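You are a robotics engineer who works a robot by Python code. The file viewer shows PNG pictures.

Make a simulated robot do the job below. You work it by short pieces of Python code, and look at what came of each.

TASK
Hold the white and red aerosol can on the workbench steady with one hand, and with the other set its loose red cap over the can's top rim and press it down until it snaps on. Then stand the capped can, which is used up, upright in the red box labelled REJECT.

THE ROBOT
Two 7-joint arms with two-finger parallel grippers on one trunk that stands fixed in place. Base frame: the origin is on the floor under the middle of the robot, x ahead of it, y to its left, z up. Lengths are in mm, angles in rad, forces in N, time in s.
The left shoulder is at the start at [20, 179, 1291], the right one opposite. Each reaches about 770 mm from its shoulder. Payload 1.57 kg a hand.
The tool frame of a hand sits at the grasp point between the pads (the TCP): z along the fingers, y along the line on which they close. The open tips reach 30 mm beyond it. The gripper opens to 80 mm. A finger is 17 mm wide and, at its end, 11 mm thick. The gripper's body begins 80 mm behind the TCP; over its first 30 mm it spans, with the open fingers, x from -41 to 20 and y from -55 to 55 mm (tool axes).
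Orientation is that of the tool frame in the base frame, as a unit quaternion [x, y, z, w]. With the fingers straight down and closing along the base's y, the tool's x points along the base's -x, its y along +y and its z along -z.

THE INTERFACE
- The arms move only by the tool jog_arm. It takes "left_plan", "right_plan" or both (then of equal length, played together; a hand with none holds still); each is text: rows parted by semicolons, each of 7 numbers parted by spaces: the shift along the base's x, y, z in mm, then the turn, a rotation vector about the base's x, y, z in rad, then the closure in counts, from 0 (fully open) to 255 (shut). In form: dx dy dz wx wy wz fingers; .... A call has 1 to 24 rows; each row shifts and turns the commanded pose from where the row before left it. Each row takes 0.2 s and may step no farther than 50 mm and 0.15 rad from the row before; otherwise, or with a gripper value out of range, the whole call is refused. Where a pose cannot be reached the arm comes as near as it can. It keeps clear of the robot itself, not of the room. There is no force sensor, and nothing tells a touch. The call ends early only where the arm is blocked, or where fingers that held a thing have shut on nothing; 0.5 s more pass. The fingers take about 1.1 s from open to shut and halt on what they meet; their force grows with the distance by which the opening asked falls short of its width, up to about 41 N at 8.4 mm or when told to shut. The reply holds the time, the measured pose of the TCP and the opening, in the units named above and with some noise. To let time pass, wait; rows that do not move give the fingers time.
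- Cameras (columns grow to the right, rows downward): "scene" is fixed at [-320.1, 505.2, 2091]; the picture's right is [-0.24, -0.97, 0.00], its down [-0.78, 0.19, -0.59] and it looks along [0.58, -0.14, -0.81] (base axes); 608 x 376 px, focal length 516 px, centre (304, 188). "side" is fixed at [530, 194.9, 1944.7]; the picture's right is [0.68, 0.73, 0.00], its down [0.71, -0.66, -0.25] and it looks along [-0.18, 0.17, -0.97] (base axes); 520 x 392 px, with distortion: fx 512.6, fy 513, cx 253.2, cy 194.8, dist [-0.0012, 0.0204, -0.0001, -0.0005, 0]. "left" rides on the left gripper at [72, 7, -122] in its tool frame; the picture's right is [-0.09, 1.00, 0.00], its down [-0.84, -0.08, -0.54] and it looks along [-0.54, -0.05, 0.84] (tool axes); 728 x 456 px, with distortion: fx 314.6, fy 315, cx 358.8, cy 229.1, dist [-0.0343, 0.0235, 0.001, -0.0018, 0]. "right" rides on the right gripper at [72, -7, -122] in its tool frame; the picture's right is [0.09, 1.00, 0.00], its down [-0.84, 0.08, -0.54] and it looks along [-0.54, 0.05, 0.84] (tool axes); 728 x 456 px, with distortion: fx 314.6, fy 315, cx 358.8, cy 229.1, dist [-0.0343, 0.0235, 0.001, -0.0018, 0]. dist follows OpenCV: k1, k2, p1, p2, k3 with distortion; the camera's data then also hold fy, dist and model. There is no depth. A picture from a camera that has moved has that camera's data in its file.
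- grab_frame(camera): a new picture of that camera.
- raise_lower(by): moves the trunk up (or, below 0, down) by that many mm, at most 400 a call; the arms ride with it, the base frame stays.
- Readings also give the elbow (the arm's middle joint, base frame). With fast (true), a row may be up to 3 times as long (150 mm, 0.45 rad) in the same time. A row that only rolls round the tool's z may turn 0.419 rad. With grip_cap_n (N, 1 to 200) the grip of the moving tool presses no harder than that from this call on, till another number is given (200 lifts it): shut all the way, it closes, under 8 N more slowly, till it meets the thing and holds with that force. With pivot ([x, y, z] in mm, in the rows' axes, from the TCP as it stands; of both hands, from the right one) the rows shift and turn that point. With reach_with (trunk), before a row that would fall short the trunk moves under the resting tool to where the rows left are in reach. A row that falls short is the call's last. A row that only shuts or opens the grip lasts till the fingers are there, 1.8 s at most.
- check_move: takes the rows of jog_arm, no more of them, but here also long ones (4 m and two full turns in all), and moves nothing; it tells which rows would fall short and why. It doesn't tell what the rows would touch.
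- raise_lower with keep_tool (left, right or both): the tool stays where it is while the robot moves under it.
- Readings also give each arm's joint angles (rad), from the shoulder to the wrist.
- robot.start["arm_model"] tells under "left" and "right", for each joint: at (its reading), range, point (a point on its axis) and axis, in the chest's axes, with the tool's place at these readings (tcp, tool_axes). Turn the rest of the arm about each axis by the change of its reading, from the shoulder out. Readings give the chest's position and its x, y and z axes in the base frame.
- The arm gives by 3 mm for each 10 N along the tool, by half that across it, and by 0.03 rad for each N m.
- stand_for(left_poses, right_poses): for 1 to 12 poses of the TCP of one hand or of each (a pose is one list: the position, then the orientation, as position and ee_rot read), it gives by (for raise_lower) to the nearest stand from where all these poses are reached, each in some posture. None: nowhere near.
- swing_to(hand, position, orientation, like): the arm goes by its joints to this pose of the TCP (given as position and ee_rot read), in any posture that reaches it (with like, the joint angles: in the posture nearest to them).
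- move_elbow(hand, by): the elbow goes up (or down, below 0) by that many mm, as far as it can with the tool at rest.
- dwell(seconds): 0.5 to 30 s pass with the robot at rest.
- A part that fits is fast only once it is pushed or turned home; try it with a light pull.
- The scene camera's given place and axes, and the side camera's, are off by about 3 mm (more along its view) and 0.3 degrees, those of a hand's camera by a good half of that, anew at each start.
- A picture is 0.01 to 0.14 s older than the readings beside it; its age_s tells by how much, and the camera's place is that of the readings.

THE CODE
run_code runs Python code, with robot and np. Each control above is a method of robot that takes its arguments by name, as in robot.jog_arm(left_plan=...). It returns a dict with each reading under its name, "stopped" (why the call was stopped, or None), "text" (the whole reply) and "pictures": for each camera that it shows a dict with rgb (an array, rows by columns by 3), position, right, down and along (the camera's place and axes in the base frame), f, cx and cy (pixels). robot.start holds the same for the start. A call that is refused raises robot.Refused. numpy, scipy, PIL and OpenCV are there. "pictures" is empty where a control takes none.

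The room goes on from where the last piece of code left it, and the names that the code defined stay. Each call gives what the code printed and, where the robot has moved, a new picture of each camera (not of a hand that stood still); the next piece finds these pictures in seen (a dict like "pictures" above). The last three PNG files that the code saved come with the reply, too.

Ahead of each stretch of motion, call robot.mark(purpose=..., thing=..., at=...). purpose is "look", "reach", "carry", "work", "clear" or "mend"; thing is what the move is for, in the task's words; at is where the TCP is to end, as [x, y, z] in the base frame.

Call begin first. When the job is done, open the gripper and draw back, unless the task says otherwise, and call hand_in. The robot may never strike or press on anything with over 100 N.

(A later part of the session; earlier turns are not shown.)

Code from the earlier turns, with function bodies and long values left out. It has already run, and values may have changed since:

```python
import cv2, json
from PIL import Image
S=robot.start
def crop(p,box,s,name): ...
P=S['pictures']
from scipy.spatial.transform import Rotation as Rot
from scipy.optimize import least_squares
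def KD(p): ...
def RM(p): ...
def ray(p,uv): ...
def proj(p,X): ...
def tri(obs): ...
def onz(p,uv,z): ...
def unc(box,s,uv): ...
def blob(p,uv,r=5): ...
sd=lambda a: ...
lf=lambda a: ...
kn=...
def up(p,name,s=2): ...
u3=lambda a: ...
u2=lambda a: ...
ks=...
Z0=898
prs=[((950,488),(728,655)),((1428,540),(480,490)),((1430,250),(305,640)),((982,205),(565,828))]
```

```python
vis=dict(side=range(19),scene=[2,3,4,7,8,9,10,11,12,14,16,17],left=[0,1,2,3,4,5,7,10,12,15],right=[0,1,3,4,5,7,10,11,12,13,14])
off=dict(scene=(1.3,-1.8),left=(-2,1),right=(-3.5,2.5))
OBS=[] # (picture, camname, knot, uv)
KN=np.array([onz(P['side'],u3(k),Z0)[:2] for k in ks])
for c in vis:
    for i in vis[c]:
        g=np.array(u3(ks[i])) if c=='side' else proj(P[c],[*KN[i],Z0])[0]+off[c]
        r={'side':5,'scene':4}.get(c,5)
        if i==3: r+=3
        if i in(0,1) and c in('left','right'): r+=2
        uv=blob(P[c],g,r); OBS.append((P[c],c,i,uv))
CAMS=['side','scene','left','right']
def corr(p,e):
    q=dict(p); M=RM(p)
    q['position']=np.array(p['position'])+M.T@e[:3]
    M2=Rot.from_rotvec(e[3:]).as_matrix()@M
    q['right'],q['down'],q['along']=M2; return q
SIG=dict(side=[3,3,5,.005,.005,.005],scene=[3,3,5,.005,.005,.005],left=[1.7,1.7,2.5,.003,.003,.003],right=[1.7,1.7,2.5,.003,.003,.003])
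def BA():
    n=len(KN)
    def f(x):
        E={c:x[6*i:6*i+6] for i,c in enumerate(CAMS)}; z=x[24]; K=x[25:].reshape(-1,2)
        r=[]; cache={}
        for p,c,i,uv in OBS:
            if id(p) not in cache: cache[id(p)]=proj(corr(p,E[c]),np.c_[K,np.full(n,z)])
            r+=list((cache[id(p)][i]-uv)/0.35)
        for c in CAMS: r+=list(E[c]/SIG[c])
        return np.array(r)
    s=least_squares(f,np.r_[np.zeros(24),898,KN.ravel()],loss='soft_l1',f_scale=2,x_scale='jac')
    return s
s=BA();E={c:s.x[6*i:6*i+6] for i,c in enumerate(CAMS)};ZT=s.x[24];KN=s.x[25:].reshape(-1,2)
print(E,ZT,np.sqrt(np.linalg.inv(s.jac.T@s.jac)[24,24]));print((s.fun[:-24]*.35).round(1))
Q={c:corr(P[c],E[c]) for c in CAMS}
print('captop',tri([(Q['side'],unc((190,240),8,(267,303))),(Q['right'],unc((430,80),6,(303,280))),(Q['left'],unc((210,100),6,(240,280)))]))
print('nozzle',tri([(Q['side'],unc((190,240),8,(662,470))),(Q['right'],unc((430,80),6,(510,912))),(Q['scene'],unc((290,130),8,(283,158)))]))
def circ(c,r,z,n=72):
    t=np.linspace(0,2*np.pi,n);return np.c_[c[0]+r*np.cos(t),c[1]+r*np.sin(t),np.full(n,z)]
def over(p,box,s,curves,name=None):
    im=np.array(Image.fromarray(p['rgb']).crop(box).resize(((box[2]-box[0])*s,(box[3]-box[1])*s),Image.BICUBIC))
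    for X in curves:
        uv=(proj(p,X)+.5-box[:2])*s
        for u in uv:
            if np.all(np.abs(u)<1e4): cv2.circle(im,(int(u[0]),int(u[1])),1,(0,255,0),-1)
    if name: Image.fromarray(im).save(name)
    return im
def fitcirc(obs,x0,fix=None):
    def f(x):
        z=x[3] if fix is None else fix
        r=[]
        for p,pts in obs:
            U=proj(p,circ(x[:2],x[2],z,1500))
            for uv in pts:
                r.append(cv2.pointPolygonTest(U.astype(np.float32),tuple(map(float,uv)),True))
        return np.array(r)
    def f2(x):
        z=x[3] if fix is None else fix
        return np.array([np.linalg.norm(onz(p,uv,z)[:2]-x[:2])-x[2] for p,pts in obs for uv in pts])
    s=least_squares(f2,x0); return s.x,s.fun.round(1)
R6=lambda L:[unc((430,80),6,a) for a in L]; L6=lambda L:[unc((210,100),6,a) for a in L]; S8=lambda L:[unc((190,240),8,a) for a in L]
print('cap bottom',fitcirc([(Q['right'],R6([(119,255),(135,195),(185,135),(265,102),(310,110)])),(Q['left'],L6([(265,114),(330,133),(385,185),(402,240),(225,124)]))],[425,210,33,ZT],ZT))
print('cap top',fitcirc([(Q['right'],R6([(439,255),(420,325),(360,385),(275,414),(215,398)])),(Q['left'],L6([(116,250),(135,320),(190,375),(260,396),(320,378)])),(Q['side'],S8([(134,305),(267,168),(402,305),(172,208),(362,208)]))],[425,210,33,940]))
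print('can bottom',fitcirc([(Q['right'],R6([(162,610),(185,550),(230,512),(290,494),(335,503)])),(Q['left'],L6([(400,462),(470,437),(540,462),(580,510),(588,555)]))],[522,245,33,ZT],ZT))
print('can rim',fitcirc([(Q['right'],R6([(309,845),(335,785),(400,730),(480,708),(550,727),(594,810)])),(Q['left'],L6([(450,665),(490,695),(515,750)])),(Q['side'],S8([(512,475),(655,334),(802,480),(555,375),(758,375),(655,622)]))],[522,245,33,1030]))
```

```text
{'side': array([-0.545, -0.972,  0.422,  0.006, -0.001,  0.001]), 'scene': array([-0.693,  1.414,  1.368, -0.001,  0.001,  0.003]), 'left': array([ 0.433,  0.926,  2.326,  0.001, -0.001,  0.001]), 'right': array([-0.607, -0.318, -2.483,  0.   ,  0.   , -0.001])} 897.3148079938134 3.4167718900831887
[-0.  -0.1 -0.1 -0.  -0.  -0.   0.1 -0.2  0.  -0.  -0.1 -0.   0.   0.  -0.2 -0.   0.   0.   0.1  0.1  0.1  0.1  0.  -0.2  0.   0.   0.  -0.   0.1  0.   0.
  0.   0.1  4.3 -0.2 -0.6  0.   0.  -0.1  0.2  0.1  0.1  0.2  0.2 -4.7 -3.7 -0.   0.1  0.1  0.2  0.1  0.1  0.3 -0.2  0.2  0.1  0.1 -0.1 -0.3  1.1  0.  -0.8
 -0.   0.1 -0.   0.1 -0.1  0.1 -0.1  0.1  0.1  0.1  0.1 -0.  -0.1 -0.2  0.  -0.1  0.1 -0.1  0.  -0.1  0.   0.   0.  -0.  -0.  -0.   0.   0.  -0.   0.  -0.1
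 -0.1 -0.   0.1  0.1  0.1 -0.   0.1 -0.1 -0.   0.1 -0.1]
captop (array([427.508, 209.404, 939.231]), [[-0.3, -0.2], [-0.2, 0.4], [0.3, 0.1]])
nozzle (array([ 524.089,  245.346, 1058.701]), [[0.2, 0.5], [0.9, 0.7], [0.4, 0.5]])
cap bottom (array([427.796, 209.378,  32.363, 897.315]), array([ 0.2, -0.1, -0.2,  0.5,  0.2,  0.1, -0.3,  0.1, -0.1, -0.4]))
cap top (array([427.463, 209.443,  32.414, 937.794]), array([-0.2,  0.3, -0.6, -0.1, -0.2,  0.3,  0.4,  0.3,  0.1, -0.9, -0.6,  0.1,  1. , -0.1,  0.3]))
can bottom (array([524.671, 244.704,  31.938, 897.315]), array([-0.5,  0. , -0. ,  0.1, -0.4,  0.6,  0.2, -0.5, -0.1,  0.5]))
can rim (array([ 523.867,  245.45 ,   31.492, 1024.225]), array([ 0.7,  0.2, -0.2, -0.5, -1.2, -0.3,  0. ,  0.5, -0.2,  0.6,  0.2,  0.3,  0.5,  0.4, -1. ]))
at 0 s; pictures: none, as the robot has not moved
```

```python
def pose(r,h): return np.array(r[h+'_position'],float),Rot.from_quat(r[h+'_ee_rot'])
def ontool(p,uv,pos,R,axis,val):
    o,d=ray(p,uv); o=R.inv().apply(o-pos); d=R.inv().apply(d)
    return o+d*(val-o[axis])/d[axis]
pos,R=pose(S,'right')
cur=[]
for sy in(-40,40):
    for x in(-8.5,8.5): cur.append(pos+R.apply(np.c_[np.full(56,x),np.full(56,sy),np.linspace(-80,30,56)]))
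    for z in(30,15,0,-20,-40): cur.append(pos+R.apply(np.c_[np.linspace(-8.5,8.5,12),np.full(12,sy),np.full(12,z)]))
over(Q['right'],(180,150,560,360),4,cur,'a.png')
pos,R=pose(S,'left');cur=[]
for sy in(-40,40):
    for x in(-8.5,8.5): cur.append(pos+R.apply(np.c_[np.full(56,x),np.full(56,sy),np.linspace(-80,30,56)]))
    for z in(30,15,0,-20,-40): cur.append(pos+R.apply(np.c_[np.linspace(-8.5,8.5,12),np.full(12,sy),np.full(12,z)]))
over(Q['left'],(180,150,560,360),4,cur,'b.png')
prs=[((958,484),(724,654)),((1424,532),(480,495)),((1426,252),(311,638)),((986,208),(566,822))]
BOX=[]
for a,b in prs:
    X,e=tri([(Q['side'],u3(a)),(Q['scene'],u3(b))]);BOX.append(X);print(X,e)
BOX=np.array(BOX);print(BOX.mean(0))
print('floor',tri([(Q['side'],u3((1360,322))),(Q['left'],u2((1250,295)))]),tri([(Q['side'],u3((980,283))),(Q['left'],u2((1108,42)))]))
print(onz(Q['scene'],u3((503,567)),900),onz(Q['side'],u3((1360,322)),900))
```

```text
[ 397.615  492.377 1010.281] [[0.9, -0.4], [0.7, 0.2]]
[ 619.151  681.046 1009.748] [[-1.4, 0.5], [-0.9, -0.4]]
[ 493.657  827.287 1012.392] [[-0.6, 0.3], [-0.4, -0.2]]
[ 273.435  637.836 1012.735] [[-0.3, 0.2], [-0.3, -0.1]]
[ 445.965  659.637 1011.289]
floor (array([493.759, 823.775, 907.452]), [[0.1, -0.3], [-0.5, 0.1]]) (array([300.602, 614.848, 985.42 ]), [[1.2, -2.4], [-5.3, 2.0]])
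[618.433 681.346 900.   ] [493.769 827.642 900.   ]
at 0 s; pictures: a.png, b.png
```

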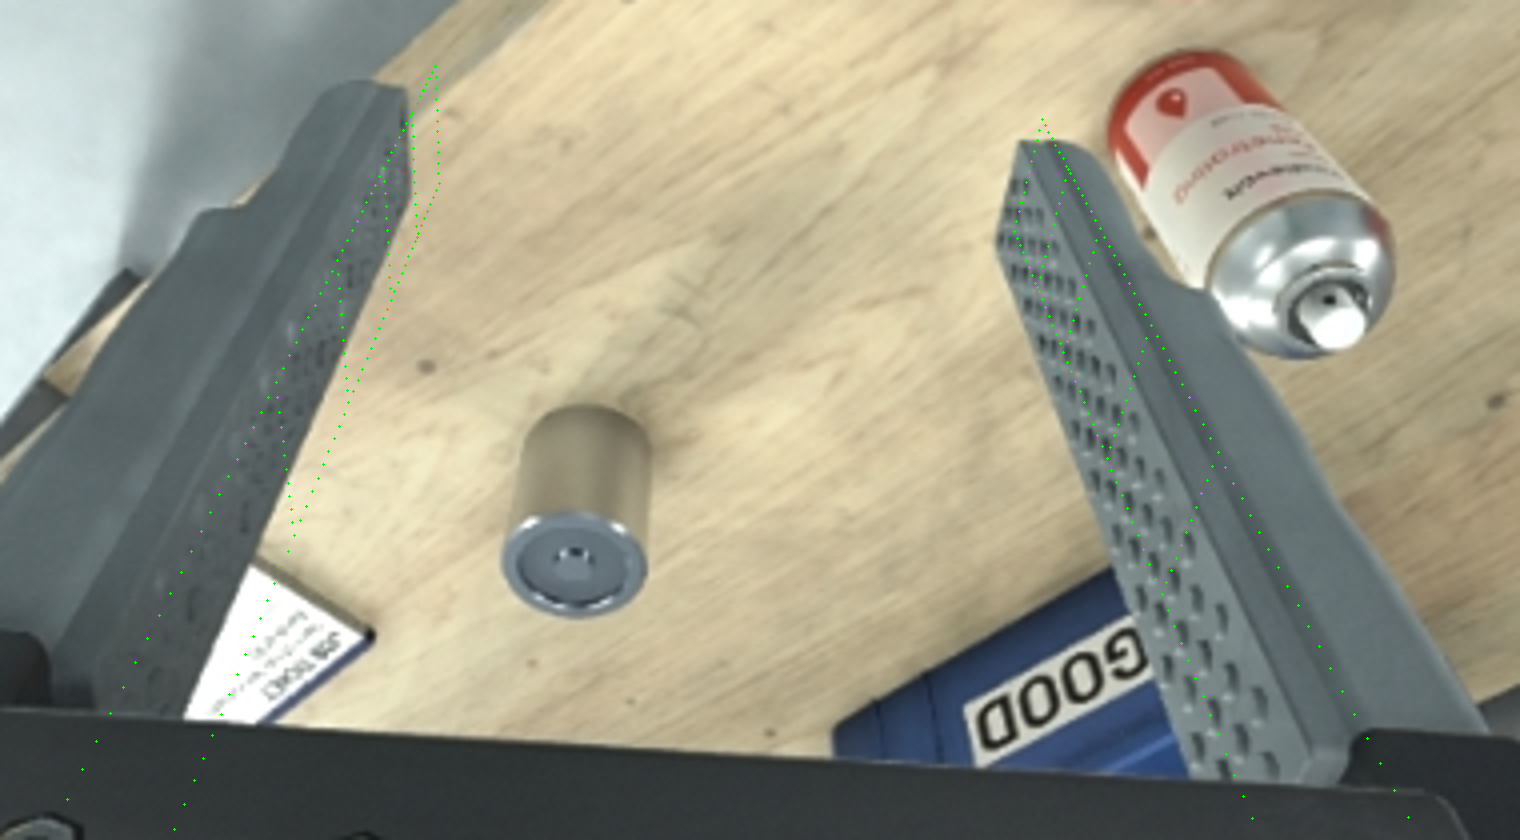

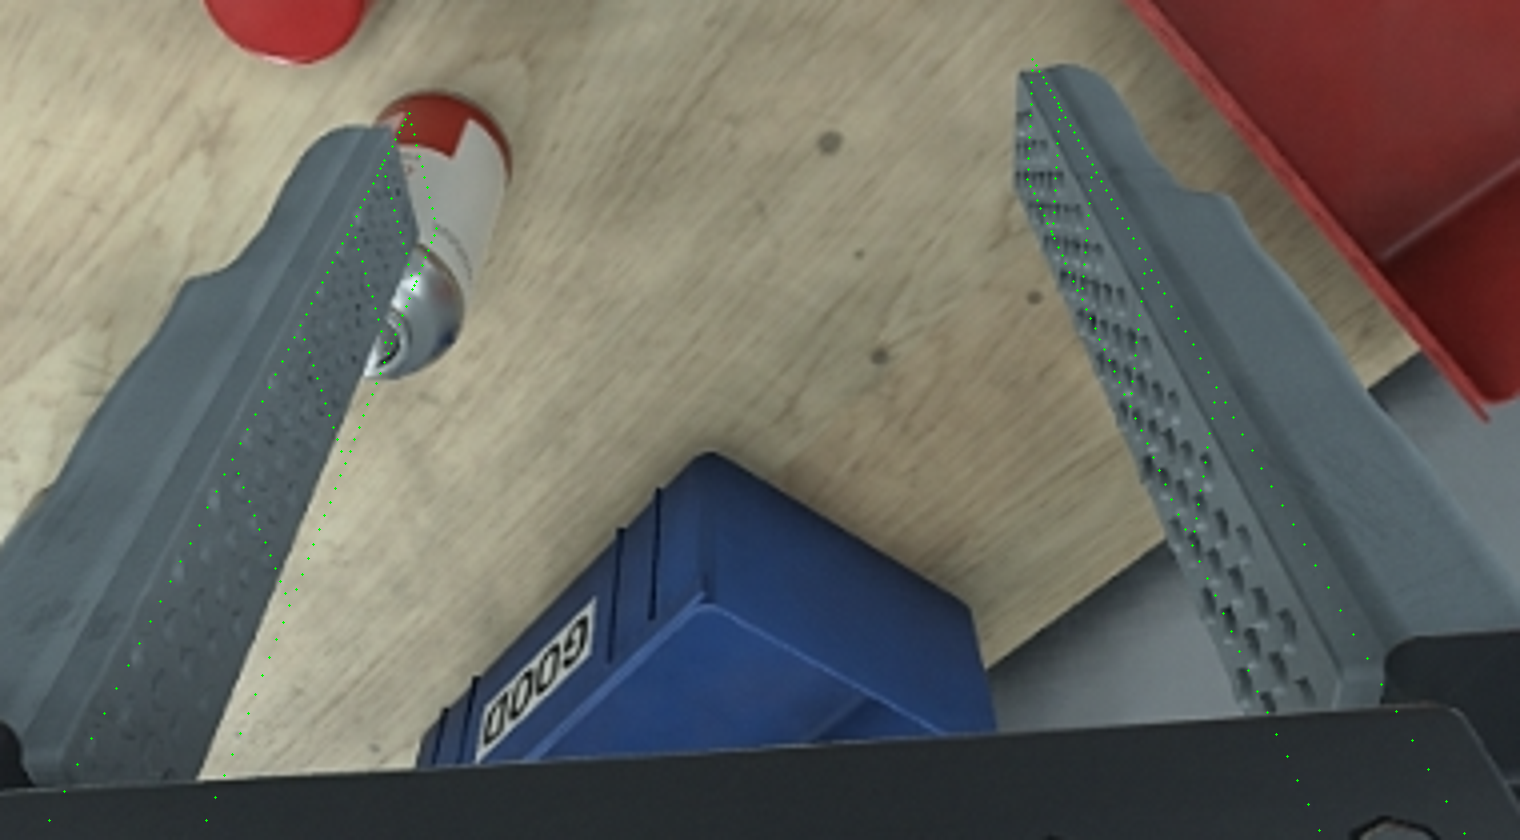

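```python
def intool(p,pos,R):
    q=dict(p);q['position']=R.inv().apply(np.array(p['position'])-pos)
    q['right'],q['down'],q['along']=R.inv().apply(RM(p));return q
TC={}
for h in('left','right'):
    L=[]
    for k in range(6):
        g=robot.grab_frame(camera=h)
        if k==0: print(g.keys(), g['text'])
        p=g['pictures'][h]
        print(p['position'],p['along'],p['right'])
    TC[h]=intool(P[h],*pose(S,h));print({a:TC[h][a] for a in('position','right','down','along')})
```

```text
dict_keys(['stopped', 'text', 'taken', 'pictures']) taken
[ 284.   393.3 1421.9] [ 0.541 -0.051 -0.84 ] [ 0.092  0.996 -0.001]
[ 284.   393.3 1421.9] [ 0.541 -0.051 -0.84 ] [ 0.092  0.996 -0.001]
[ 284.   393.3 1421.9] [ 0.541 -0.051 -0.84 ] [ 0.092  0.996 -0.001]
[ 284.   393.3 1421.9] [ 0.541 -0.051 -0.84 ] [ 0.092  0.996 -0.001]
[ 284.   393.3 1421.9] [ 0.541 -0.051 -0.84 ] [ 0.092  0.996 -0.001]
[ 284.   393.3 1421.9] [ 0.541 -0.051 -0.84 ] [ 0.092  0.996 -0.001]
{'position': array([  72.589,    5.889, -121.889]), 'right': array([-0.094,  0.996,  0.003]), 'down': array([-0.836, -0.078, -0.543]), 'along': array([-0.541, -0.053,  0.84 ])}
dict_keys(['stopped', 'text', 'taken', 'pictures']) taken
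[ 328.5   29.5 1385.2] [ 0.54  0.05 -0.84] [-0.093  0.996 -0.001]
[ 328.5   29.5 1385.2] [ 0.54  0.05 -0.84] [-0.093  0.996 -0.001]
[ 328.5   29.5 1385.2] [ 0.54  0.05 -0.84] [-0.093  0.996 -0.001]
[ 328.5   29.5 1385.2] [ 0.54  0.05 -0.84] [-0.093  0.996 -0.001]
[ 328.5   29.5 1385.2] [ 0.54  0.05 -0.84] [-0.093  0.996 -0.001]
[ 328.5   29.5 1385.2] [ 0.54  0.05 -0.84] [-0.093  0.996 -0.001]
{'position': array([  70.8,   -8.5, -122.4]), 'right': array([0.093, 0.996, 0.001]), 'down': array([-0.837,  0.079, -0.542]), 'along': array([-0.54,  0.05,  0.84])}
at 0 s; pictures: none, as the robot has not moved
```

```python
F4=lambda a:np.array(unc((180,150),4,a))
TIP={'right':[((1,-1),F4((405,88))),((-1,-1),F4((412,198))),((1,1),F4((1020,142))),((-1,1),F4((996,250)))],
     'left':[((1,-1),F4((390,127))),((-1,-1),F4((417,238))),((1,1),F4((1018,72))),((-1,1),F4((1015,188)))]}
SCR={'right':[u2(a) for a in[(375,728),(537,737),(916,758),(1064,765)]],'left':[u2(a) for a in[(327,773),(486,764),(891,742),(1064,732)]]}
OBS=[o for o in OBS if not((o[1]=='scene' and o[2] in(7,16,17)) or o[2]==16)]
def BA():
    n=len(KN)
    def f(x):
        E={c:x[6*i:6*i+6] for i,c in enumerate(CAMS)}; z=x[24]; g=x[25:32]; K=x[32:].reshape(-1,2)
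        r=[]; cache={}
        for p,c,i,uv in OBS:
            if id(p) not in cache: cache[id(p)]=proj(corr(p,E[c]),np.c_[K,np.full(n,z)])
            r+=list((cache[id(p)][i]-uv)/0.4)
        for h in TIP:
            q=corr(TC[h],E[h])
            for (sx,sy),uv in TIP[h]: r+=list((proj(q,[sx*g[0],sy*40,g[1]])[0]-uv)/0.8)
            for (y,zz),uv in zip([(-g[2],g[5]),(-g[3],g[6]),(g[3],g[6]),(g[2],g[5])],SCR[h]): r+=list((proj(q,[g[4],y,zz])[0]-uv)/2.0)
        r+=list((g-[8.2,30,38,20,20,-88,-88])/[1,1.0,10,10,2,10,10])
        r+=list((K-KN).ravel()/100)
        for c in CAMS: r+=list(E[c]/SIG[c])
        return np.array(r)
    return least_squares(f,np.r_[np.zeros(24),898,[8.2,30,38,20,20,-88,-88],KN.ravel()],loss='soft_l1',f_scale=2,x_scale='jac')
s=BA();E={c:s.x[6*i:6*i+6] for i,c in enumerate(CAMS)};ZT=s.x[24];KN=s.x[32:].reshape(-1,2)
print(E,ZT,s.x[25:32],np.sqrt(np.linalg.inv(s.jac.T@s.jac)[24,24]));print((s.fun[2*len(OBS):2*len(OBS)+32]).round(1))
Q={c:corr(P[c],E[c]) for c in CAMS}
for h in TC: print(corr(TC[h],E[h])['position'])
print('captop',tri([(Q['side'],unc((190,240),8,(267,303))),(Q['right'],unc((430,80),6,(303,280))),(Q['left'],unc((210,100),6,(240,280)))]))
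print('nozzle',tri([(Q['side'],unc((190,240),8,(662,470))),(Q['right'],unc((430,80),6,(510,912))),(Q['scene'],unc((290,130),8,(283,158)))]))
print('cap bottom',fitcirc([(Q['right'],R6([(119,255),(135,195),(185,135),(265,102),(310,110)])),(Q['left'],L6([(265,114),(330,133),(385,185),(402,240),(225,124)]))],[425,210,33,ZT],ZT))
print('cap top',fitcirc([(Q['right'],R6([(439,255),(420,325),(360,385),(275,414),(215,398)])),(Q['left'],L6([(116,250),(135,320),(190,375),(260,396),(320,378)])),(Q['side'],S8([(134,305),(267,168),(402,305),(172,208),(362,208)]))],[425,210,33,940]))
print('can bottom',fitcirc([(Q['right'],R6([(162,610),(185,550),(230,512),(290,494),(335,503)])),(Q['left'],L6([(400,462),(470,437),(540,462),(580,510),(588,555)]))],[522,245,33,ZT],ZT))
print('can rim',fitcirc([(Q['right'],R6([(309,845),(335,785),(400,730),(480,708),(550,727),(594,810)])),(Q['left'],L6([(450,665),(490,695),(515,750)])),(Q['side'],S8([(512,475),(655,334),(802,480),(555,375),(758,375),(655,622)]))],[522,245,33,1030]))
BOX=np.array([tri([(Q['side'],u3(a)),(Q['scene'],u3(b))])[0] for a,b in prs]);print(BOX,BOX.mean(0))
```

```text
{'side': array([ 0.227,  0.691,  2.428,  0.002, -0.001,  0.001]), 'scene': array([-0.646,  0.632,  0.746,  0.002,  0.002, -0.   ]), 'left': array([ 2.157,  0.24 ,  3.126, -0.002, -0.003, -0.   ]), 'right': array([ 2.546, -2.666, -1.148,  0.   , -0.   , -0.001])} 895.6803707781384 [  8.096  29.182  33.15   18.192  18.803 -86.763 -86.72 ] 2.0290434687177754
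[ 0.6 -0.1 -0.1  0.6  0.3 -0.4 -0.3 -0.7 -0.1  0.1  0.   0.1  0.1 -0.2 -0.  -0.   0.3  0.1  0.5 -0.2  0.4  0.3 -0.   0.1 -0.1  0.  -0.2  0.1 -0.2 -0.  -0.2
 -0.1]
[  70.494    7.851 -119.389]
[  73.888   -6.233 -121.917]
captop (array([425.966, 212.423, 937.669]), [[-0.3, -0.2], [-0.3, 0.4], [0.3, 0.0]])
nozzle (array([ 522.334,  247.817, 1056.757]), [[-0.0, 0.3], [0.5, 0.6], [0.1, 0.3]])
cap bottom (array([426.198, 212.501,  32.308, 895.68 ]), array([ 0.2, -0.1, -0.2,  0.5,  0.2,  0.1, -0.3,  0.1, -0. , -0.4]))
cap top (array([425.894, 212.484,  32.352, 936.285]), array([-0.1,  0.3, -0.6, -0.2, -0.3,  0.3,  0.4,  0.3,  0.2, -0.8, -0.5,  0. ,  1. , -0.1,  0.2]))
can bottom (array([522.989, 247.85 ,  31.925, 895.68 ]), array([-0.5,  0. , -0. ,  0.1, -0.4,  0.6,  0.2, -0.5, -0.1,  0.5]))
can rim (array([ 522.366,  248.248,   31.492, 1022.597]), array([ 0.4,  0.1, -0.1, -0.2, -0.9, -0.1, -0.1,  0.5, -0.1,  0.5, -0.1,  0.3,  0.3,  0.2, -0.8]))
[[ 396.175  495.038 1008.836]
 [ 617.722  683.243 1009.242]
 [ 492.414  829.605 1012.69 ]
 [ 272.063  640.688 1012.224]] [ 444.594  662.144 1010.748]
at 0 s; pictures: none, as the robot has not moved
```

```python
CAP=np.array([426.0,212.5]);CAN=np.array([522.5,248.0])
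def ori(az,t):
    a,t=np.radians([az,t]);z=np.array([np.sin(t)*np.cos(a),np.sin(t)*np.sin(a),-np.cos(t)]);y=np.array([-np.sin(a),np.cos(a),0])
    return Rot.from_matrix(np.c_[np.cross(y,z),y,z])
def rows(p0,R0,poses):
    out=[]
    for p,R,g in poses:
        out.append(' '.join(['%.2f'%v for v in np.array(p)-p0]+['%.5f'%v for v in (R*R0.inv()).as_rotvec()]+['%d'%g]));p0,R0=np.array(p,float),R
    return '; '.join(out)
RL=ori(-10,20);RR=ori(60,70);RB=ori(42,20)
zL=RL.apply([0,0,1]);zR=RR.apply([0,0,1])
Lg=np.r_[CAP,ZT+22]-15*zL; Rg=np.r_[CAN,ZT+82]-10*zR
Lc=np.r_[CAN,1020+22]-15*zL
PL=np.array([406,630.]);Lb=np.r_[PL,1020+22+3]-15*RB.apply([0,0,1])
W1=np.array([440,55,1060.])
l0,RL0=pose(S,'left');r0,RR0=pose(S,'right')
U=np.array([0,0,1.])
LP=[(Lg+65*U,RL,0),(Lg,RL,0),(Lg+185*U,RL,255),(Lc+60*U,RL,255),(Lc,RL,255),(Lc-15*U,RL,255),(Lc,RL,255),(Lc+150*U,RL,255),(Lb+150*U,RB,255),(Lb,RB,255)]
RP=[(W1,RR,0),(W1,RR,0),(W1,RR,0),(Rg-80*zR,RR,0),(Rg,RR,0),(Rg,RR,0),(Rg-100*zR,RR,0)]+[(Rg-130*zR,RR,0)]*3
print(Lg,Rg,Lc,Lb)
print(robot.check_move(left_plan=rows(l0,RL0,LP),right_plan=rows(r0,RR0,RP))['text'])
```

```text
[420.948 213.391 931.776] [517.802 239.862 981.101] [ 517.448  248.891 1056.095] [ 402.187  626.567 1059.095]
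left hand would fall short: row 2 (row 2: joint 1, 2 at its end (1 is at the shoulder); short by 4.0 mm and 0.0 rad; another posture of the arm reaches the last pose; with reach_with the robot looks for a place from which the rows are in reach)
at 0 s; pictures: scene, side
```

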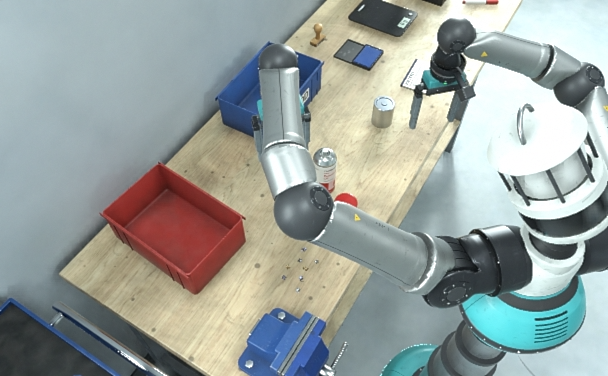

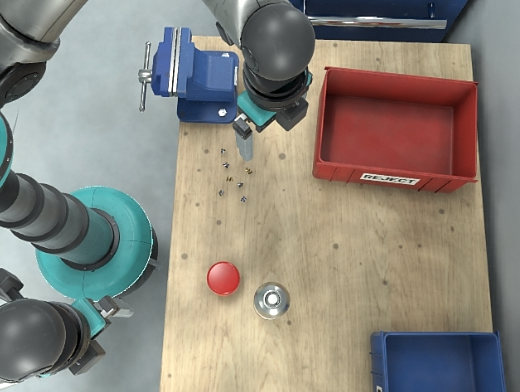

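```python
AM=S['arm_model']
def fk(h,q,chest=np.array([0,0,1291.])):
    m=AM[h];Rm=np.eye(3);t=np.zeros(3);pts=[]
    for i in range(7):
        p=np.array(m['point'][i]);a=np.array(m['axis'][i]);a=a/np.linalg.norm(a)
        pts.append(Rm@p+t+chest)
        Ri=Rot.from_rotvec(a*(q[i]-m['at'][i])).as_matrix()
        t=t+Rm@(p-Ri@p);Rm=Rm@Ri
    return Rm@np.array(m['tcp'])+t+chest,Rot.from_matrix(Rm@np.array(m['tool_axes']).T),np.array(pts)
def ik(h,p,R,q0,dz=0,w=0.5,elb=None):
    rg=np.array(AM[h]['range']);ch=np.array([0,0,1291.+dz]);q0=np.clip(q0,rg[:,0]+1e-3,rg[:,1]-1e-3)
    def f(q):
        a,b,pts=fk(h,q,ch);r=np.r_[a-p,300*(b*R.inv()).as_rotvec(),w*(q-q0)]
        if elb is not None: r=np.r_[r,0.05*(pts[3][2]-elb)]
        return r
    s=least_squares(f,q0,bounds=(rg[:,0],rg[:,1]));return s.x,np.linalg.norm(s.fun[:6]),fk(h,s.x,ch)[2][3]
for dz in(0,-50,-90):
    q=np.array(S['left_joint angles']);print('dz',dz)
    for p,R,g in LP:
        q,e,el=ik('left',p,R,q,dz);print(q.round(2),round(e,1),el.round())
print('other')
q=np.array([1.4,0.7,-1.2,1.5,-1.3,1.3,-1])
for q in ([1.4,0.7,-1.2,1.5,-1.3,1.3,-1],[1.4,0.7,1.2,1.5,1.3,-1.3,1],[1.4,0.7,-1.2,1.5,1.8,-1.3,0.5]):
  print()
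  for p,R,g in LP:
    q,e,el=ik('left',p,R,np.array(q),0);print(q.round(2),round(e,1),el.round())
q=np.array(S['right_joint angles']);print('right')
for p,R,g in RP:
    q,e,el=ik('right',p,R,q,0);print(q.round(2),round(e,1),el.round())
```

```text
dz 0
[-1.15  2.25  0.66  2.02  1.2  -0.74  1.08] 0.0 [ 209.  395. 1351.]
[-1.15  2.57  0.3   1.92  0.88 -0.38  1.59] 5.7 [ 258.  331. 1368.]
[-0.69  2.3   0.52  2.07  1.66 -0.81  0.83] 0.0 [ 169.  386. 1434.]
[-0.95  2.39  0.68  1.58  1.89 -0.86  0.43] 0.0 [ 215.  366. 1404.]
[-1.07  2.41  0.64  1.57  1.81 -0.72  0.49] 0.0 [ 230.  362. 1381.]
[-1.1   2.42  0.63  1.56  1.79 -0.68  0.51] 0.0 [ 235.  360. 1374.]
[-1.07  2.41  0.64  1.57  1.81 -0.72  0.49] 0.0 [ 230.  362. 1380.]
[-0.81  2.39  0.76  1.5   2.01 -1.08  0.34] 0.0 [ 198.  363. 1432.]
[-0.66  1.98  0.52  0.89  1.82 -1.31  0.3 ] 0.0 [ 118.  441. 1378.]
[-0.99  1.89  0.5   1.    1.88 -0.93  0.38] 0.0 [ 122.  451. 1329.]
dz -50
[-0.97  2.24  0.62  2.06  1.37 -0.79  0.99] 0.0 [ 193.  397. 1333.]
[-1.15  2.31  0.59  2.    1.15 -0.67  1.15] 0.0 [ 219.  385. 1304.]
[-0.74  2.17  0.81  2.04  1.7  -1.1   0.76] 0.0 [ 157.  409. 1360.]
[-0.96  2.32  0.89  1.55  1.84 -1.07  0.42] 0.0 [ 205.  378. 1350.]
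[-1.06  2.32  0.85  1.58  1.76 -0.94  0.48] 0.0 [ 215.  379. 1328.]
[-1.09  2.32  0.84  1.58  1.74 -0.9   0.49] 0.0 [ 218.  378. 1323.]
[-1.06  2.32  0.85  1.58  1.76 -0.94  0.48] 0.0 [ 215.  379. 1328.]
[-0.84  2.37  0.97  1.41  1.96 -1.28  0.33] 0.0 [ 199.  366. 1379.]
[-0.73  2.03  0.77  0.73  1.73 -1.47  0.24] 0.0 [ 133.  432. 1337.]
[-0.93  1.84  0.69  1.01  1.71 -1.12  0.39] 0.0 [ 110.  455. 1281.]
dz -90
[-0.82  2.26  0.58  2.08  1.52 -0.82  0.91] 0.0 [ 180.  394. 1319.]
[-1.01  2.29  0.57  2.04  1.29 -0.71  1.06] 0.0 [ 205.  389. 1288.]
[-0.65  2.2   0.81  1.99  1.82 -1.16  0.7 ] 0.0 [ 148.  403. 1339.]
[-0.87  2.35  0.88  1.5   1.92 -1.14  0.37] 0.0 [ 200.  371. 1328.]
[-0.97  2.33  0.83  1.56  1.84 -1.    0.43] 0.0 [ 208.  376. 1308.]
[-0.99  2.33  0.82  1.57  1.82 -0.97  0.45] 0.0 [ 211.  376. 1303.]
[-0.97  2.33  0.83  1.56  1.84 -1.    0.43] 0.0 [ 208.  376. 1308.]
[-0.78  2.42  0.96  1.31  2.03 -1.35  0.27] 0.0 [ 197.  353. 1356.]
[-0.76  2.16  0.74  0.5   1.83 -1.54  0.11] 0.0 [ 157.  411. 1316.]
[-0.81  1.87  0.67  0.99  1.71 -1.22  0.37] 0.0 [ 110.  452. 1256.]
other

[ 1.31  1.09 -1.6   2.02 -2.06  1.15 -2.29] 0.0 [ 175.  424. 1249.]
[ 1.18  1.03 -1.66  1.91 -2.19  1.01 -2.25] 0.0 [ 181.  414. 1223.]
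[ 1.54  1.12 -1.44  2.07 -1.79  1.41 -2.35] 0.0 [ 173.  429. 1289.]
[ 1.53  0.94 -1.44  1.58 -1.75  1.36 -2.67] 0.0 [ 215.  398. 1287.]
[ 1.42  0.94 -1.49  1.57 -1.82  1.23 -2.65] 0.0 [ 213.  397. 1265.]
[ 1.4   0.93 -1.5   1.56 -1.84  1.19 -2.65] 0.0 [ 213.  396. 1259.]
[ 1.42  0.94 -1.49  1.57 -1.82  1.23 -2.65] 0.0 [ 213.  397. 1265.]
[ 1.7   0.89 -1.38  1.5  -1.66  1.55 -2.71] 0.0 [ 222.  388. 1323.]
[ 1.81  1.28 -1.41  0.89 -1.88  1.58 -2.84] 0.0 [ 127.  450. 1321.]
[ 1.45  1.36 -1.54  1.   -1.68  1.15 -2.73] 0.0 [ 108.  458. 1281.]

[ 0.42  0.7  -0.39  2.02  0.74 -1.71  0.43] 0.0 [ 138.  359. 1092.]
[ 0.32  0.68 -0.44  1.91  0.64 -1.52  0.38] 0.0 [ 117.  352. 1076.]
[ 0.75  0.72 -0.38  2.07  0.97 -2.01  0.54] 0.0 [ 193.  364. 1143.]
[ 0.96  0.64 -0.47  1.58  0.88 -1.84  0.25] 0.0 [ 231.  344. 1173.]
[ 0.82  0.65 -0.49  1.57  0.83 -1.7   0.23] 0.0 [ 213.  345. 1147.]
[ 0.8   0.65 -0.5   1.56  0.82 -1.67  0.23] 0.0 [ 209.  345. 1141.]
[ 0.82  0.65 -0.49  1.57  0.83 -1.7   0.23] 0.0 [ 213.  345. 1147.]
[ 1.2   0.62 -0.5   1.5   0.95 -2.01  0.26] 0.0 [ 258.  337. 1226.]
[ 1.3   1.14 -0.43  0.89  0.76 -1.79  0.17] 0.0 [ 155.  438. 1280.]
[ 0.7   1.18 -0.29  1.    0.97 -1.43  0.3 ] 0.0 [ 117.  445. 1218.]

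[ 1.15  1.08 -1.4   2.02  1.05 -1.22  0.81] 0.0 [ 169.  423. 1229.]
[ 1.03  1.03 -1.46  1.91  0.92 -1.08  0.83] 0.0 [ 171.  414. 1204.]
[ 1.38  1.1  -1.25  2.07  1.32 -1.49  0.77] 0.0 [ 175.  427. 1270.]
[ 1.41  0.92 -1.26  1.58  1.32 -1.44  0.45] 0.0 [ 216.  395. 1268.]
[ 1.3   0.92 -1.31  1.57  1.26 -1.3   0.46] 0.0 [ 212.  395. 1246.]
[ 1.27  0.92 -1.32  1.56  1.24 -1.27  0.47] 0.0 [ 212.  394. 1240.]
[ 1.3   0.92 -1.31  1.57  1.26 -1.3   0.46] 0.0 [ 212.  395. 1246.]
[ 1.59  0.87 -1.21  1.5   1.41 -1.63  0.42] 0.0 [ 227.  385. 1305.]
[ 1.69  1.27 -1.22  0.89  1.19 -1.62  0.28] 0.0 [ 130.  449. 1314.]
[ 1.31  1.36 -1.36  1.    1.41 -1.19  0.4 ] 0.0 [ 108.  458. 1274.]
right
[ 0.97  0.73 -1.4   1.94 -2.49  0.31 -2.69] 0.0 [ 217. -354. 1163.]
[ 0.97  0.73 -1.4   1.94 -2.49  0.31 -2.69] 0.0 [ 217. -354. 1163.]
[ 0.97  0.73 -1.4   1.94 -2.49  0.31 -2.69] 0.0 [ 217. -354. 1163.]
[ 0.93  0.27 -1.41  1.45 -2.57  0.27 -2.72] 0.0 [ 254. -230. 1122.]
[ 1.07 -0.05 -1.65  0.92 -2.46  0.02 -2.63] 0.0 [ 273. -136. 1151.]
[ 1.07 -0.05 -1.65  0.92 -2.46  0.02 -2.63] 0.0 [ 273. -136. 1151.]
[ 0.95  0.34 -1.44  1.55 -2.66  0.29 -2.6 ] 0.0 [ 252. -251. 1129.]
[ 0.93  0.44 -1.41  1.69 -2.67  0.33 -2.59] 0.0 [ 243. -279. 1130.]
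[ 0.93  0.44 -1.41  1.69 -2.67  0.33 -2.59] 0.0 [ 243. -279. 1130.]
[ 0.93  0.44 -1.41  1.69 -2.67  0.33 -2.59] 0.0 [ 243. -279. 1130.]
at 0 s; pictures: none, as the robot has not moved
```

```python
from scipy.interpolate import PchipInterpolator
from scipy.spatial.transform import Slerp
def sm(t): t=np.clip(t,0,1);return t*t*(3-2*t)
def slerp(a,b,t): return Rot.from_rotvec((b*a.inv()).as_rotvec()*t)*a
def bez(pts,t):
    pts=[np.array(p,float) for p in pts]
    while len(pts)>1: pts=[a+(b-a)*t for a,b in zip(pts,pts[1:])]
    return pts[0]
for az,t in((60,70),(70,70),(70,66),(65,66)):
    R_=ori(az,t);z_=R_.apply([0,0,1]);g_=np.r_[CAN,ZT+82]-10*z_
    q=np.array(S['right_joint angles']);print(az,t)
    w=np.array([450,55,1055.])
    for k in range(1,11):
        q,e,el=ik('right',bez([r0-70*U,w],k/10),slerp(RR0,R_,k/10),q,-70)
    print(q.round(2),round(e,1),el.round())
    for k in range(1,5):
        q,e,el=ik('right',bez([w,g_],k/4),R_,q,-70);print(q.round(2),round(e,1),el.round())
```

```text
60 70
[ 1.25  0.76 -1.52  2.   -2.41  0.34 -2.54] 0.0 [ 239. -360. 1151.]
[ 1.2   0.59 -1.49  1.85 -2.49  0.37 -2.52] 0.0 [ 261. -317. 1129.]
[ 1.17  0.41 -1.49  1.67 -2.52  0.36 -2.52] 0.0 [ 277. -270. 1113.]
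[ 1.16  0.23 -1.52  1.45 -2.53  0.31 -2.54] 0.0 [ 286. -219. 1106.]
[ 1.18  0.04 -1.58  1.16 -2.47  0.21 -2.56] 0.0 [ 290. -162. 1110.]
70 70
[ 1.72  0.68 -2.1   1.87 -2.05 -0.11 -2.7 ] 0.0 [ 262. -342. 1243.]
[ 1.58  0.53 -1.97  1.73 -2.05 -0.05 -2.73] 0.0 [ 284. -305. 1213.]
[ 1.52  0.36 -1.95  1.54 -2.04 -0.06 -2.72] 0.0 [ 301. -258. 1196.]
[ 1.51  0.16 -2.03  1.31 -2.04 -0.13 -2.64] 0.0 [ 310. -201. 1191.]
[ 1.5  -0.08 -2.18  1.   -2.07 -0.26 -2.43] 0.0 [ 306. -132. 1185.]
70 66
[ 1.83  0.62 -2.2   1.88 -2.02 -0.1  -2.64] 0.0 [ 265. -331. 1269.]
[ 1.69  0.49 -2.07  1.73 -2.02 -0.04 -2.67] 0.0 [ 288. -295. 1239.]
[ 1.62  0.32 -2.05  1.54 -2.   -0.05 -2.65] 0.0 [ 304. -248. 1222.]
[ 1.61  0.11 -2.13  1.31 -2.   -0.13 -2.55] 0.0 [ 312. -188. 1216.]
[ 1.58 -0.13 -2.3   1.   -2.04 -0.27 -2.32] 0.0 [ 306. -119. 1206.]
65 66
[ 1.32  0.75 -1.54  1.94 -1.95  0.36 -2.97] 0.0 [ 245. -358. 1165.]
[ 1.27  0.58 -1.52  1.79 -2.05  0.37 -2.91] 0.0 [ 268. -315. 1145.]
[ 1.24  0.4  -1.53  1.61 -2.09  0.36 -2.92] 0.0 [ 284. -268. 1132.]
[ 1.24  0.22 -1.57  1.39 -2.02  0.3  -2.98] 0.0 [ 295. -216. 1127.]
[ 1.46 -0.03 -2.    1.09 -1.87 -0.01 -2.75] 0.0 [ 307. -144. 1177.]
at 0 s; pictures: none, as the robot has not moved
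```

```python
robot.mark(purpose='reach',thing='red cap',at=Lg.round().tolist())
r=robot.raise_lower(by=-70);print(r['text'])
l1,RL1=pose(r,'left');r1,RR1=pose(r,'right')
W1=np.array([440,55,1055.])
RP=[(W1,RR,0),(W1,RR,0),(W1,RR,0),(Rg-80*zR,RR,0),(Rg,RR,0),(Rg,RR,0),(Rg-100*zR,RR,0)]+[(Rg-130*zR,RR,0)]*3
print(robot.check_move(left_plan=rows(l1,RL1,LP),right_plan=rows(r1,RR1,RP))['text'])
```

```text
t: 1.4
left_position: [355.7, 388.5, 1230.4]
left_ee_rot: [-0.001, 1.0, 0.001, 0.0]
left_grip_width: 79.9
left_joint angles: [-0.26, 2.204, 0.412, 1.477, 2.173, -1.7, 0.162]
left_elbow: [92.5, 406.6, 1388.1]
right_position: [398.5, 38.1, 1194.1]
right_ee_rot: [0.0, 1.0, 0.0, 0.0]
right_grip_width: 80.0
right_joint angles: [1.904, 0.157, -1.396, 1.344, -1.29, 1.855, -1.885]
right_elbow: [295.4, -195.3, 1322.2]
trunk travel left (down, up): [-274.0, 296.0]
chest position: [-0.5, -0.3, 1221.0]
chest axes: [[1.0, 0.0, 0.0001], [0.0, 1.0, 0.0001], [-0.0001, -0.0001, 1.0]]
every row is in reach
at 1 s; pictures: scene, right, left, side
```

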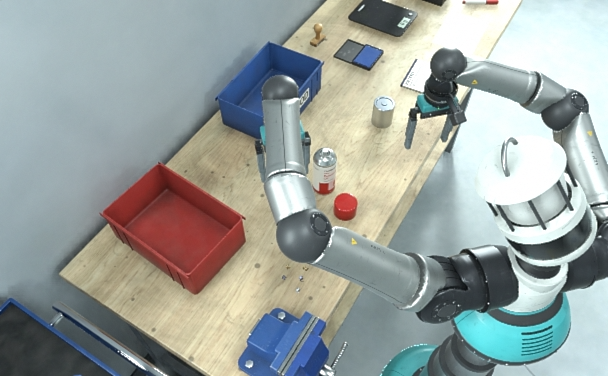

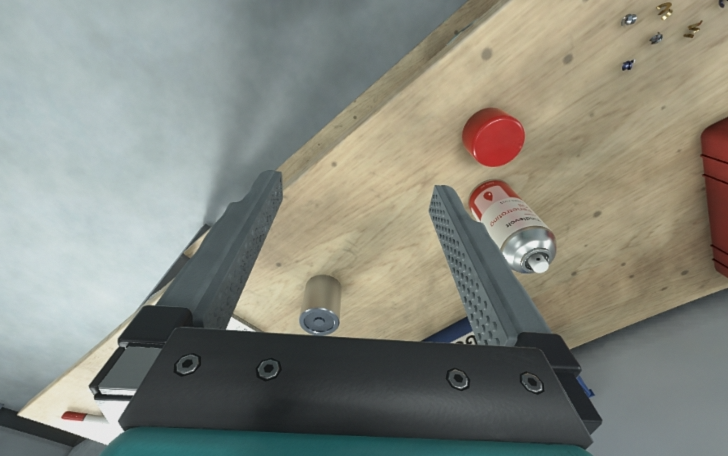

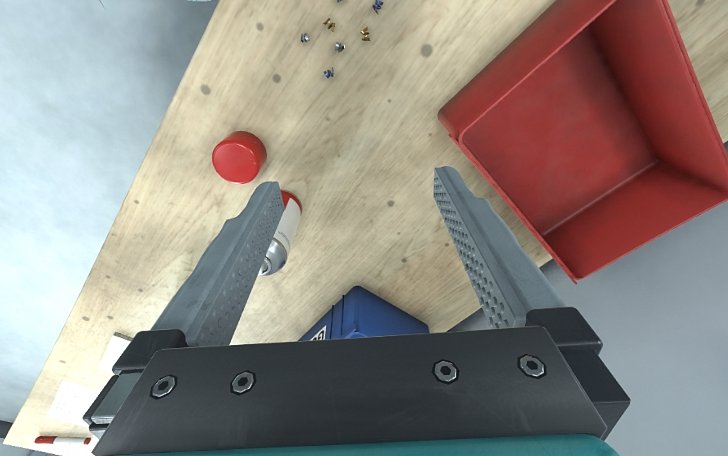

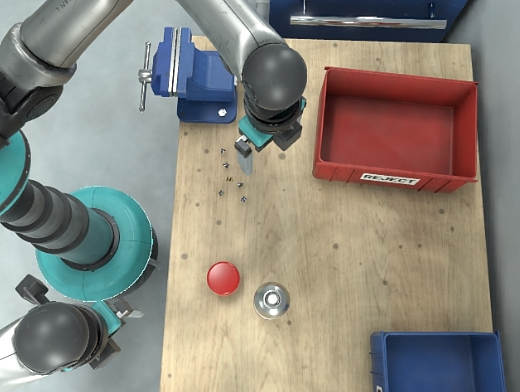

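```python
PICS=[dict(seen)]
CMD={'left':[np.array([356.0,388.1,1230.2]),ori(0,0),0],'right':[np.array([398.9,37.9,1193.5]),ori(0,0),0]}
LOG=[]
def go(L=None,Rr=None,check=False,**kw):
    a={}
    if L: a['left_plan']=rows(CMD['left'][0],CMD['left'][1],L)
    if Rr: a['right_plan']=rows(CMD['right'][0],CMD['right'][1],Rr)
    if check:
        t=robot.check_move(**a)['text'];print(t);return t
    r=robot.jog_arm(**a,**kw)
    if L: CMD['left']=[np.array(L[-1][0],float),L[-1][1],L[-1][2]]
    if Rr: CMD['right']=[np.array(Rr[-1][0],float),Rr[-1][1],Rr[-1][2]]
    print(r['text']);print('stopped',r['stopped'])
    for h in CMD:
        p,R=pose(r,h);print(h,'meas-cmd',(p-CMD[h][0]).round(1),(R*CMD[h][1].inv()).as_rotvec().round(4))
    LOG.append(r);return r
N=17;T=[sm((k+1)/N) for k in range(N)]
l,r_=CMD['left'][0],CMD['right'][0]
Lpre=Lg+58*U
L=[(bez([l,Lpre+[-5,10,110],Lpre],t),slerp(CMD['left'][1],RL,t),0) for t in T]
Rr=[(bez([r_,[430,20,1120],W1],t),slerp(CMD['right'][1],RR,t),0) for t in T]
if 'every row' in go(L,Rr,check=True):
    robot.mark(purpose='reach',thing='red cap',at=Lg.round().tolist())
    r=go(L,Rr)
```

```text
every row is in reach
t: 5.2
left_position: [421.5, 213.7, 990.1]
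left_ee_rot: [0.085, 0.982, -0.017, 0.171]
left_grip_width: 79.9
left_joint angles: [-0.822, 2.365, 0.45, 2.059, 1.491, -0.66, 0.976]
left_elbow: [196.2, 374.6, 1351.2]
right_position: [440.5, 55.1, 1056.2]
right_ee_rot: [-0.408, 0.709, 0.288, 0.497]
right_grip_width: 80.0
right_joint angles: [1.236, 0.777, -1.511, 2.047, -2.482, 0.374, -2.475]
right_elbow: [236.8, -363.5, 1145.5]
left joints allow a turn about the tool's z of: [4.014, -2.094]
right joints allow a turn about the tool's z of: [5.76, -1.047]
trunk travel left (down, up): [-274.0, 296.0]
chest position: [-0.4, -0.2, 1221.0]
chest axes: [[1.0, 0.0, 0.0001], [0.0, 1.0, 0.0], [-0.0001, 0.0, 1.0]]
stopped None
left meas-cmd [0.6 0.3 0.3] [-0.004  0.005  0.001]
right meas-cmd [0.5 0.1 1.2] [ 0.004  0.001 -0.001]
at 5 s; pictures: scene, right, left, side
```

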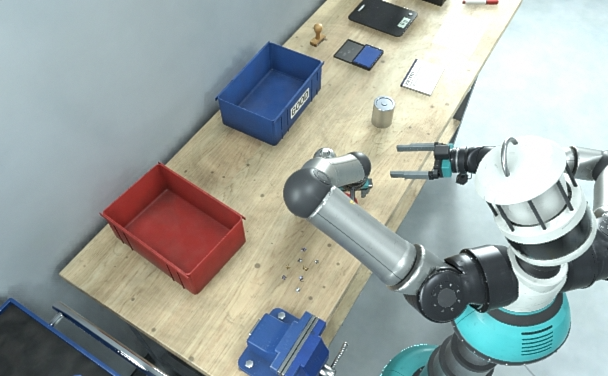

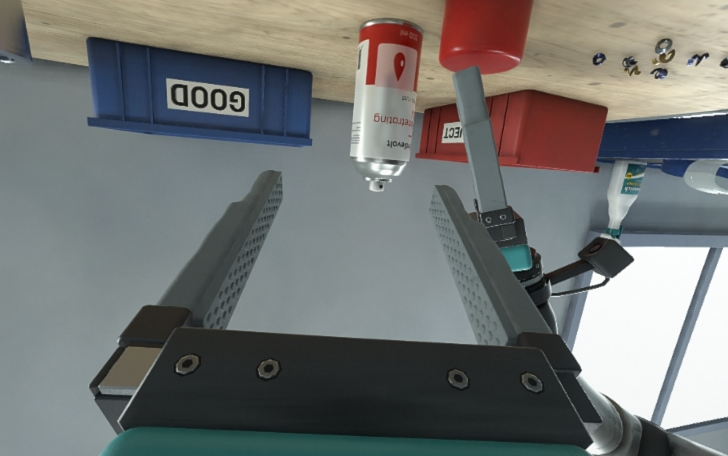

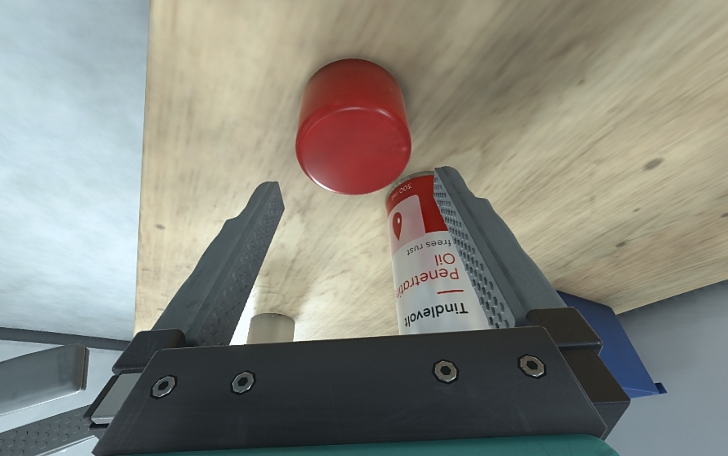

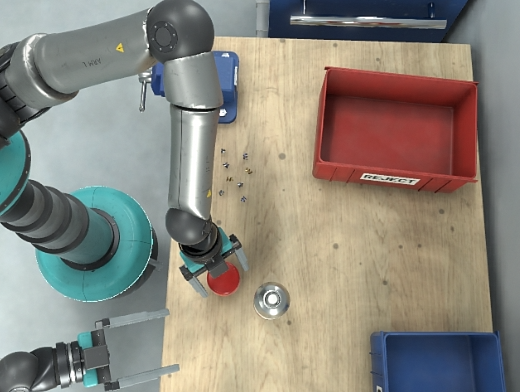

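```python
PICS.append(dict(seen))
C={c:corr(seen[c],E[c]) for c in CAMS}
pl,Rl=pose(r,'left')
def fing(pos,R,w):
    cur=[]
    for sy in(-w/2,w/2):
        for x in(-8.2,8.2): cur.append(pos+R.apply(np.c_[np.full(40,x),np.full(40,sy),np.linspace(-60,30,40)]))
        cur.append(pos+R.apply(np.c_[np.linspace(-8.2,8.2,12),np.full(12,sy),np.full(12,30)]))
    return cur
cur=[circ(CAP,32.4,ZT),circ(CAP,32.4,ZT+40.5),circ(CAN,31.8,ZT),circ(CAN,31.6,1022.6),circ(CAN,7,1056.8,20)]
over(C['left'],(270,40,520,340),4,cur,'a.png')
over(C['right'],(330,0,560,210),5,cur+fing(pl,Rl,80),'b.png')
crop(C['right'],(335,135,425,205),12,'c.png')
```

```text
at 5 s; pictures: a.png, b.png, c.png
```

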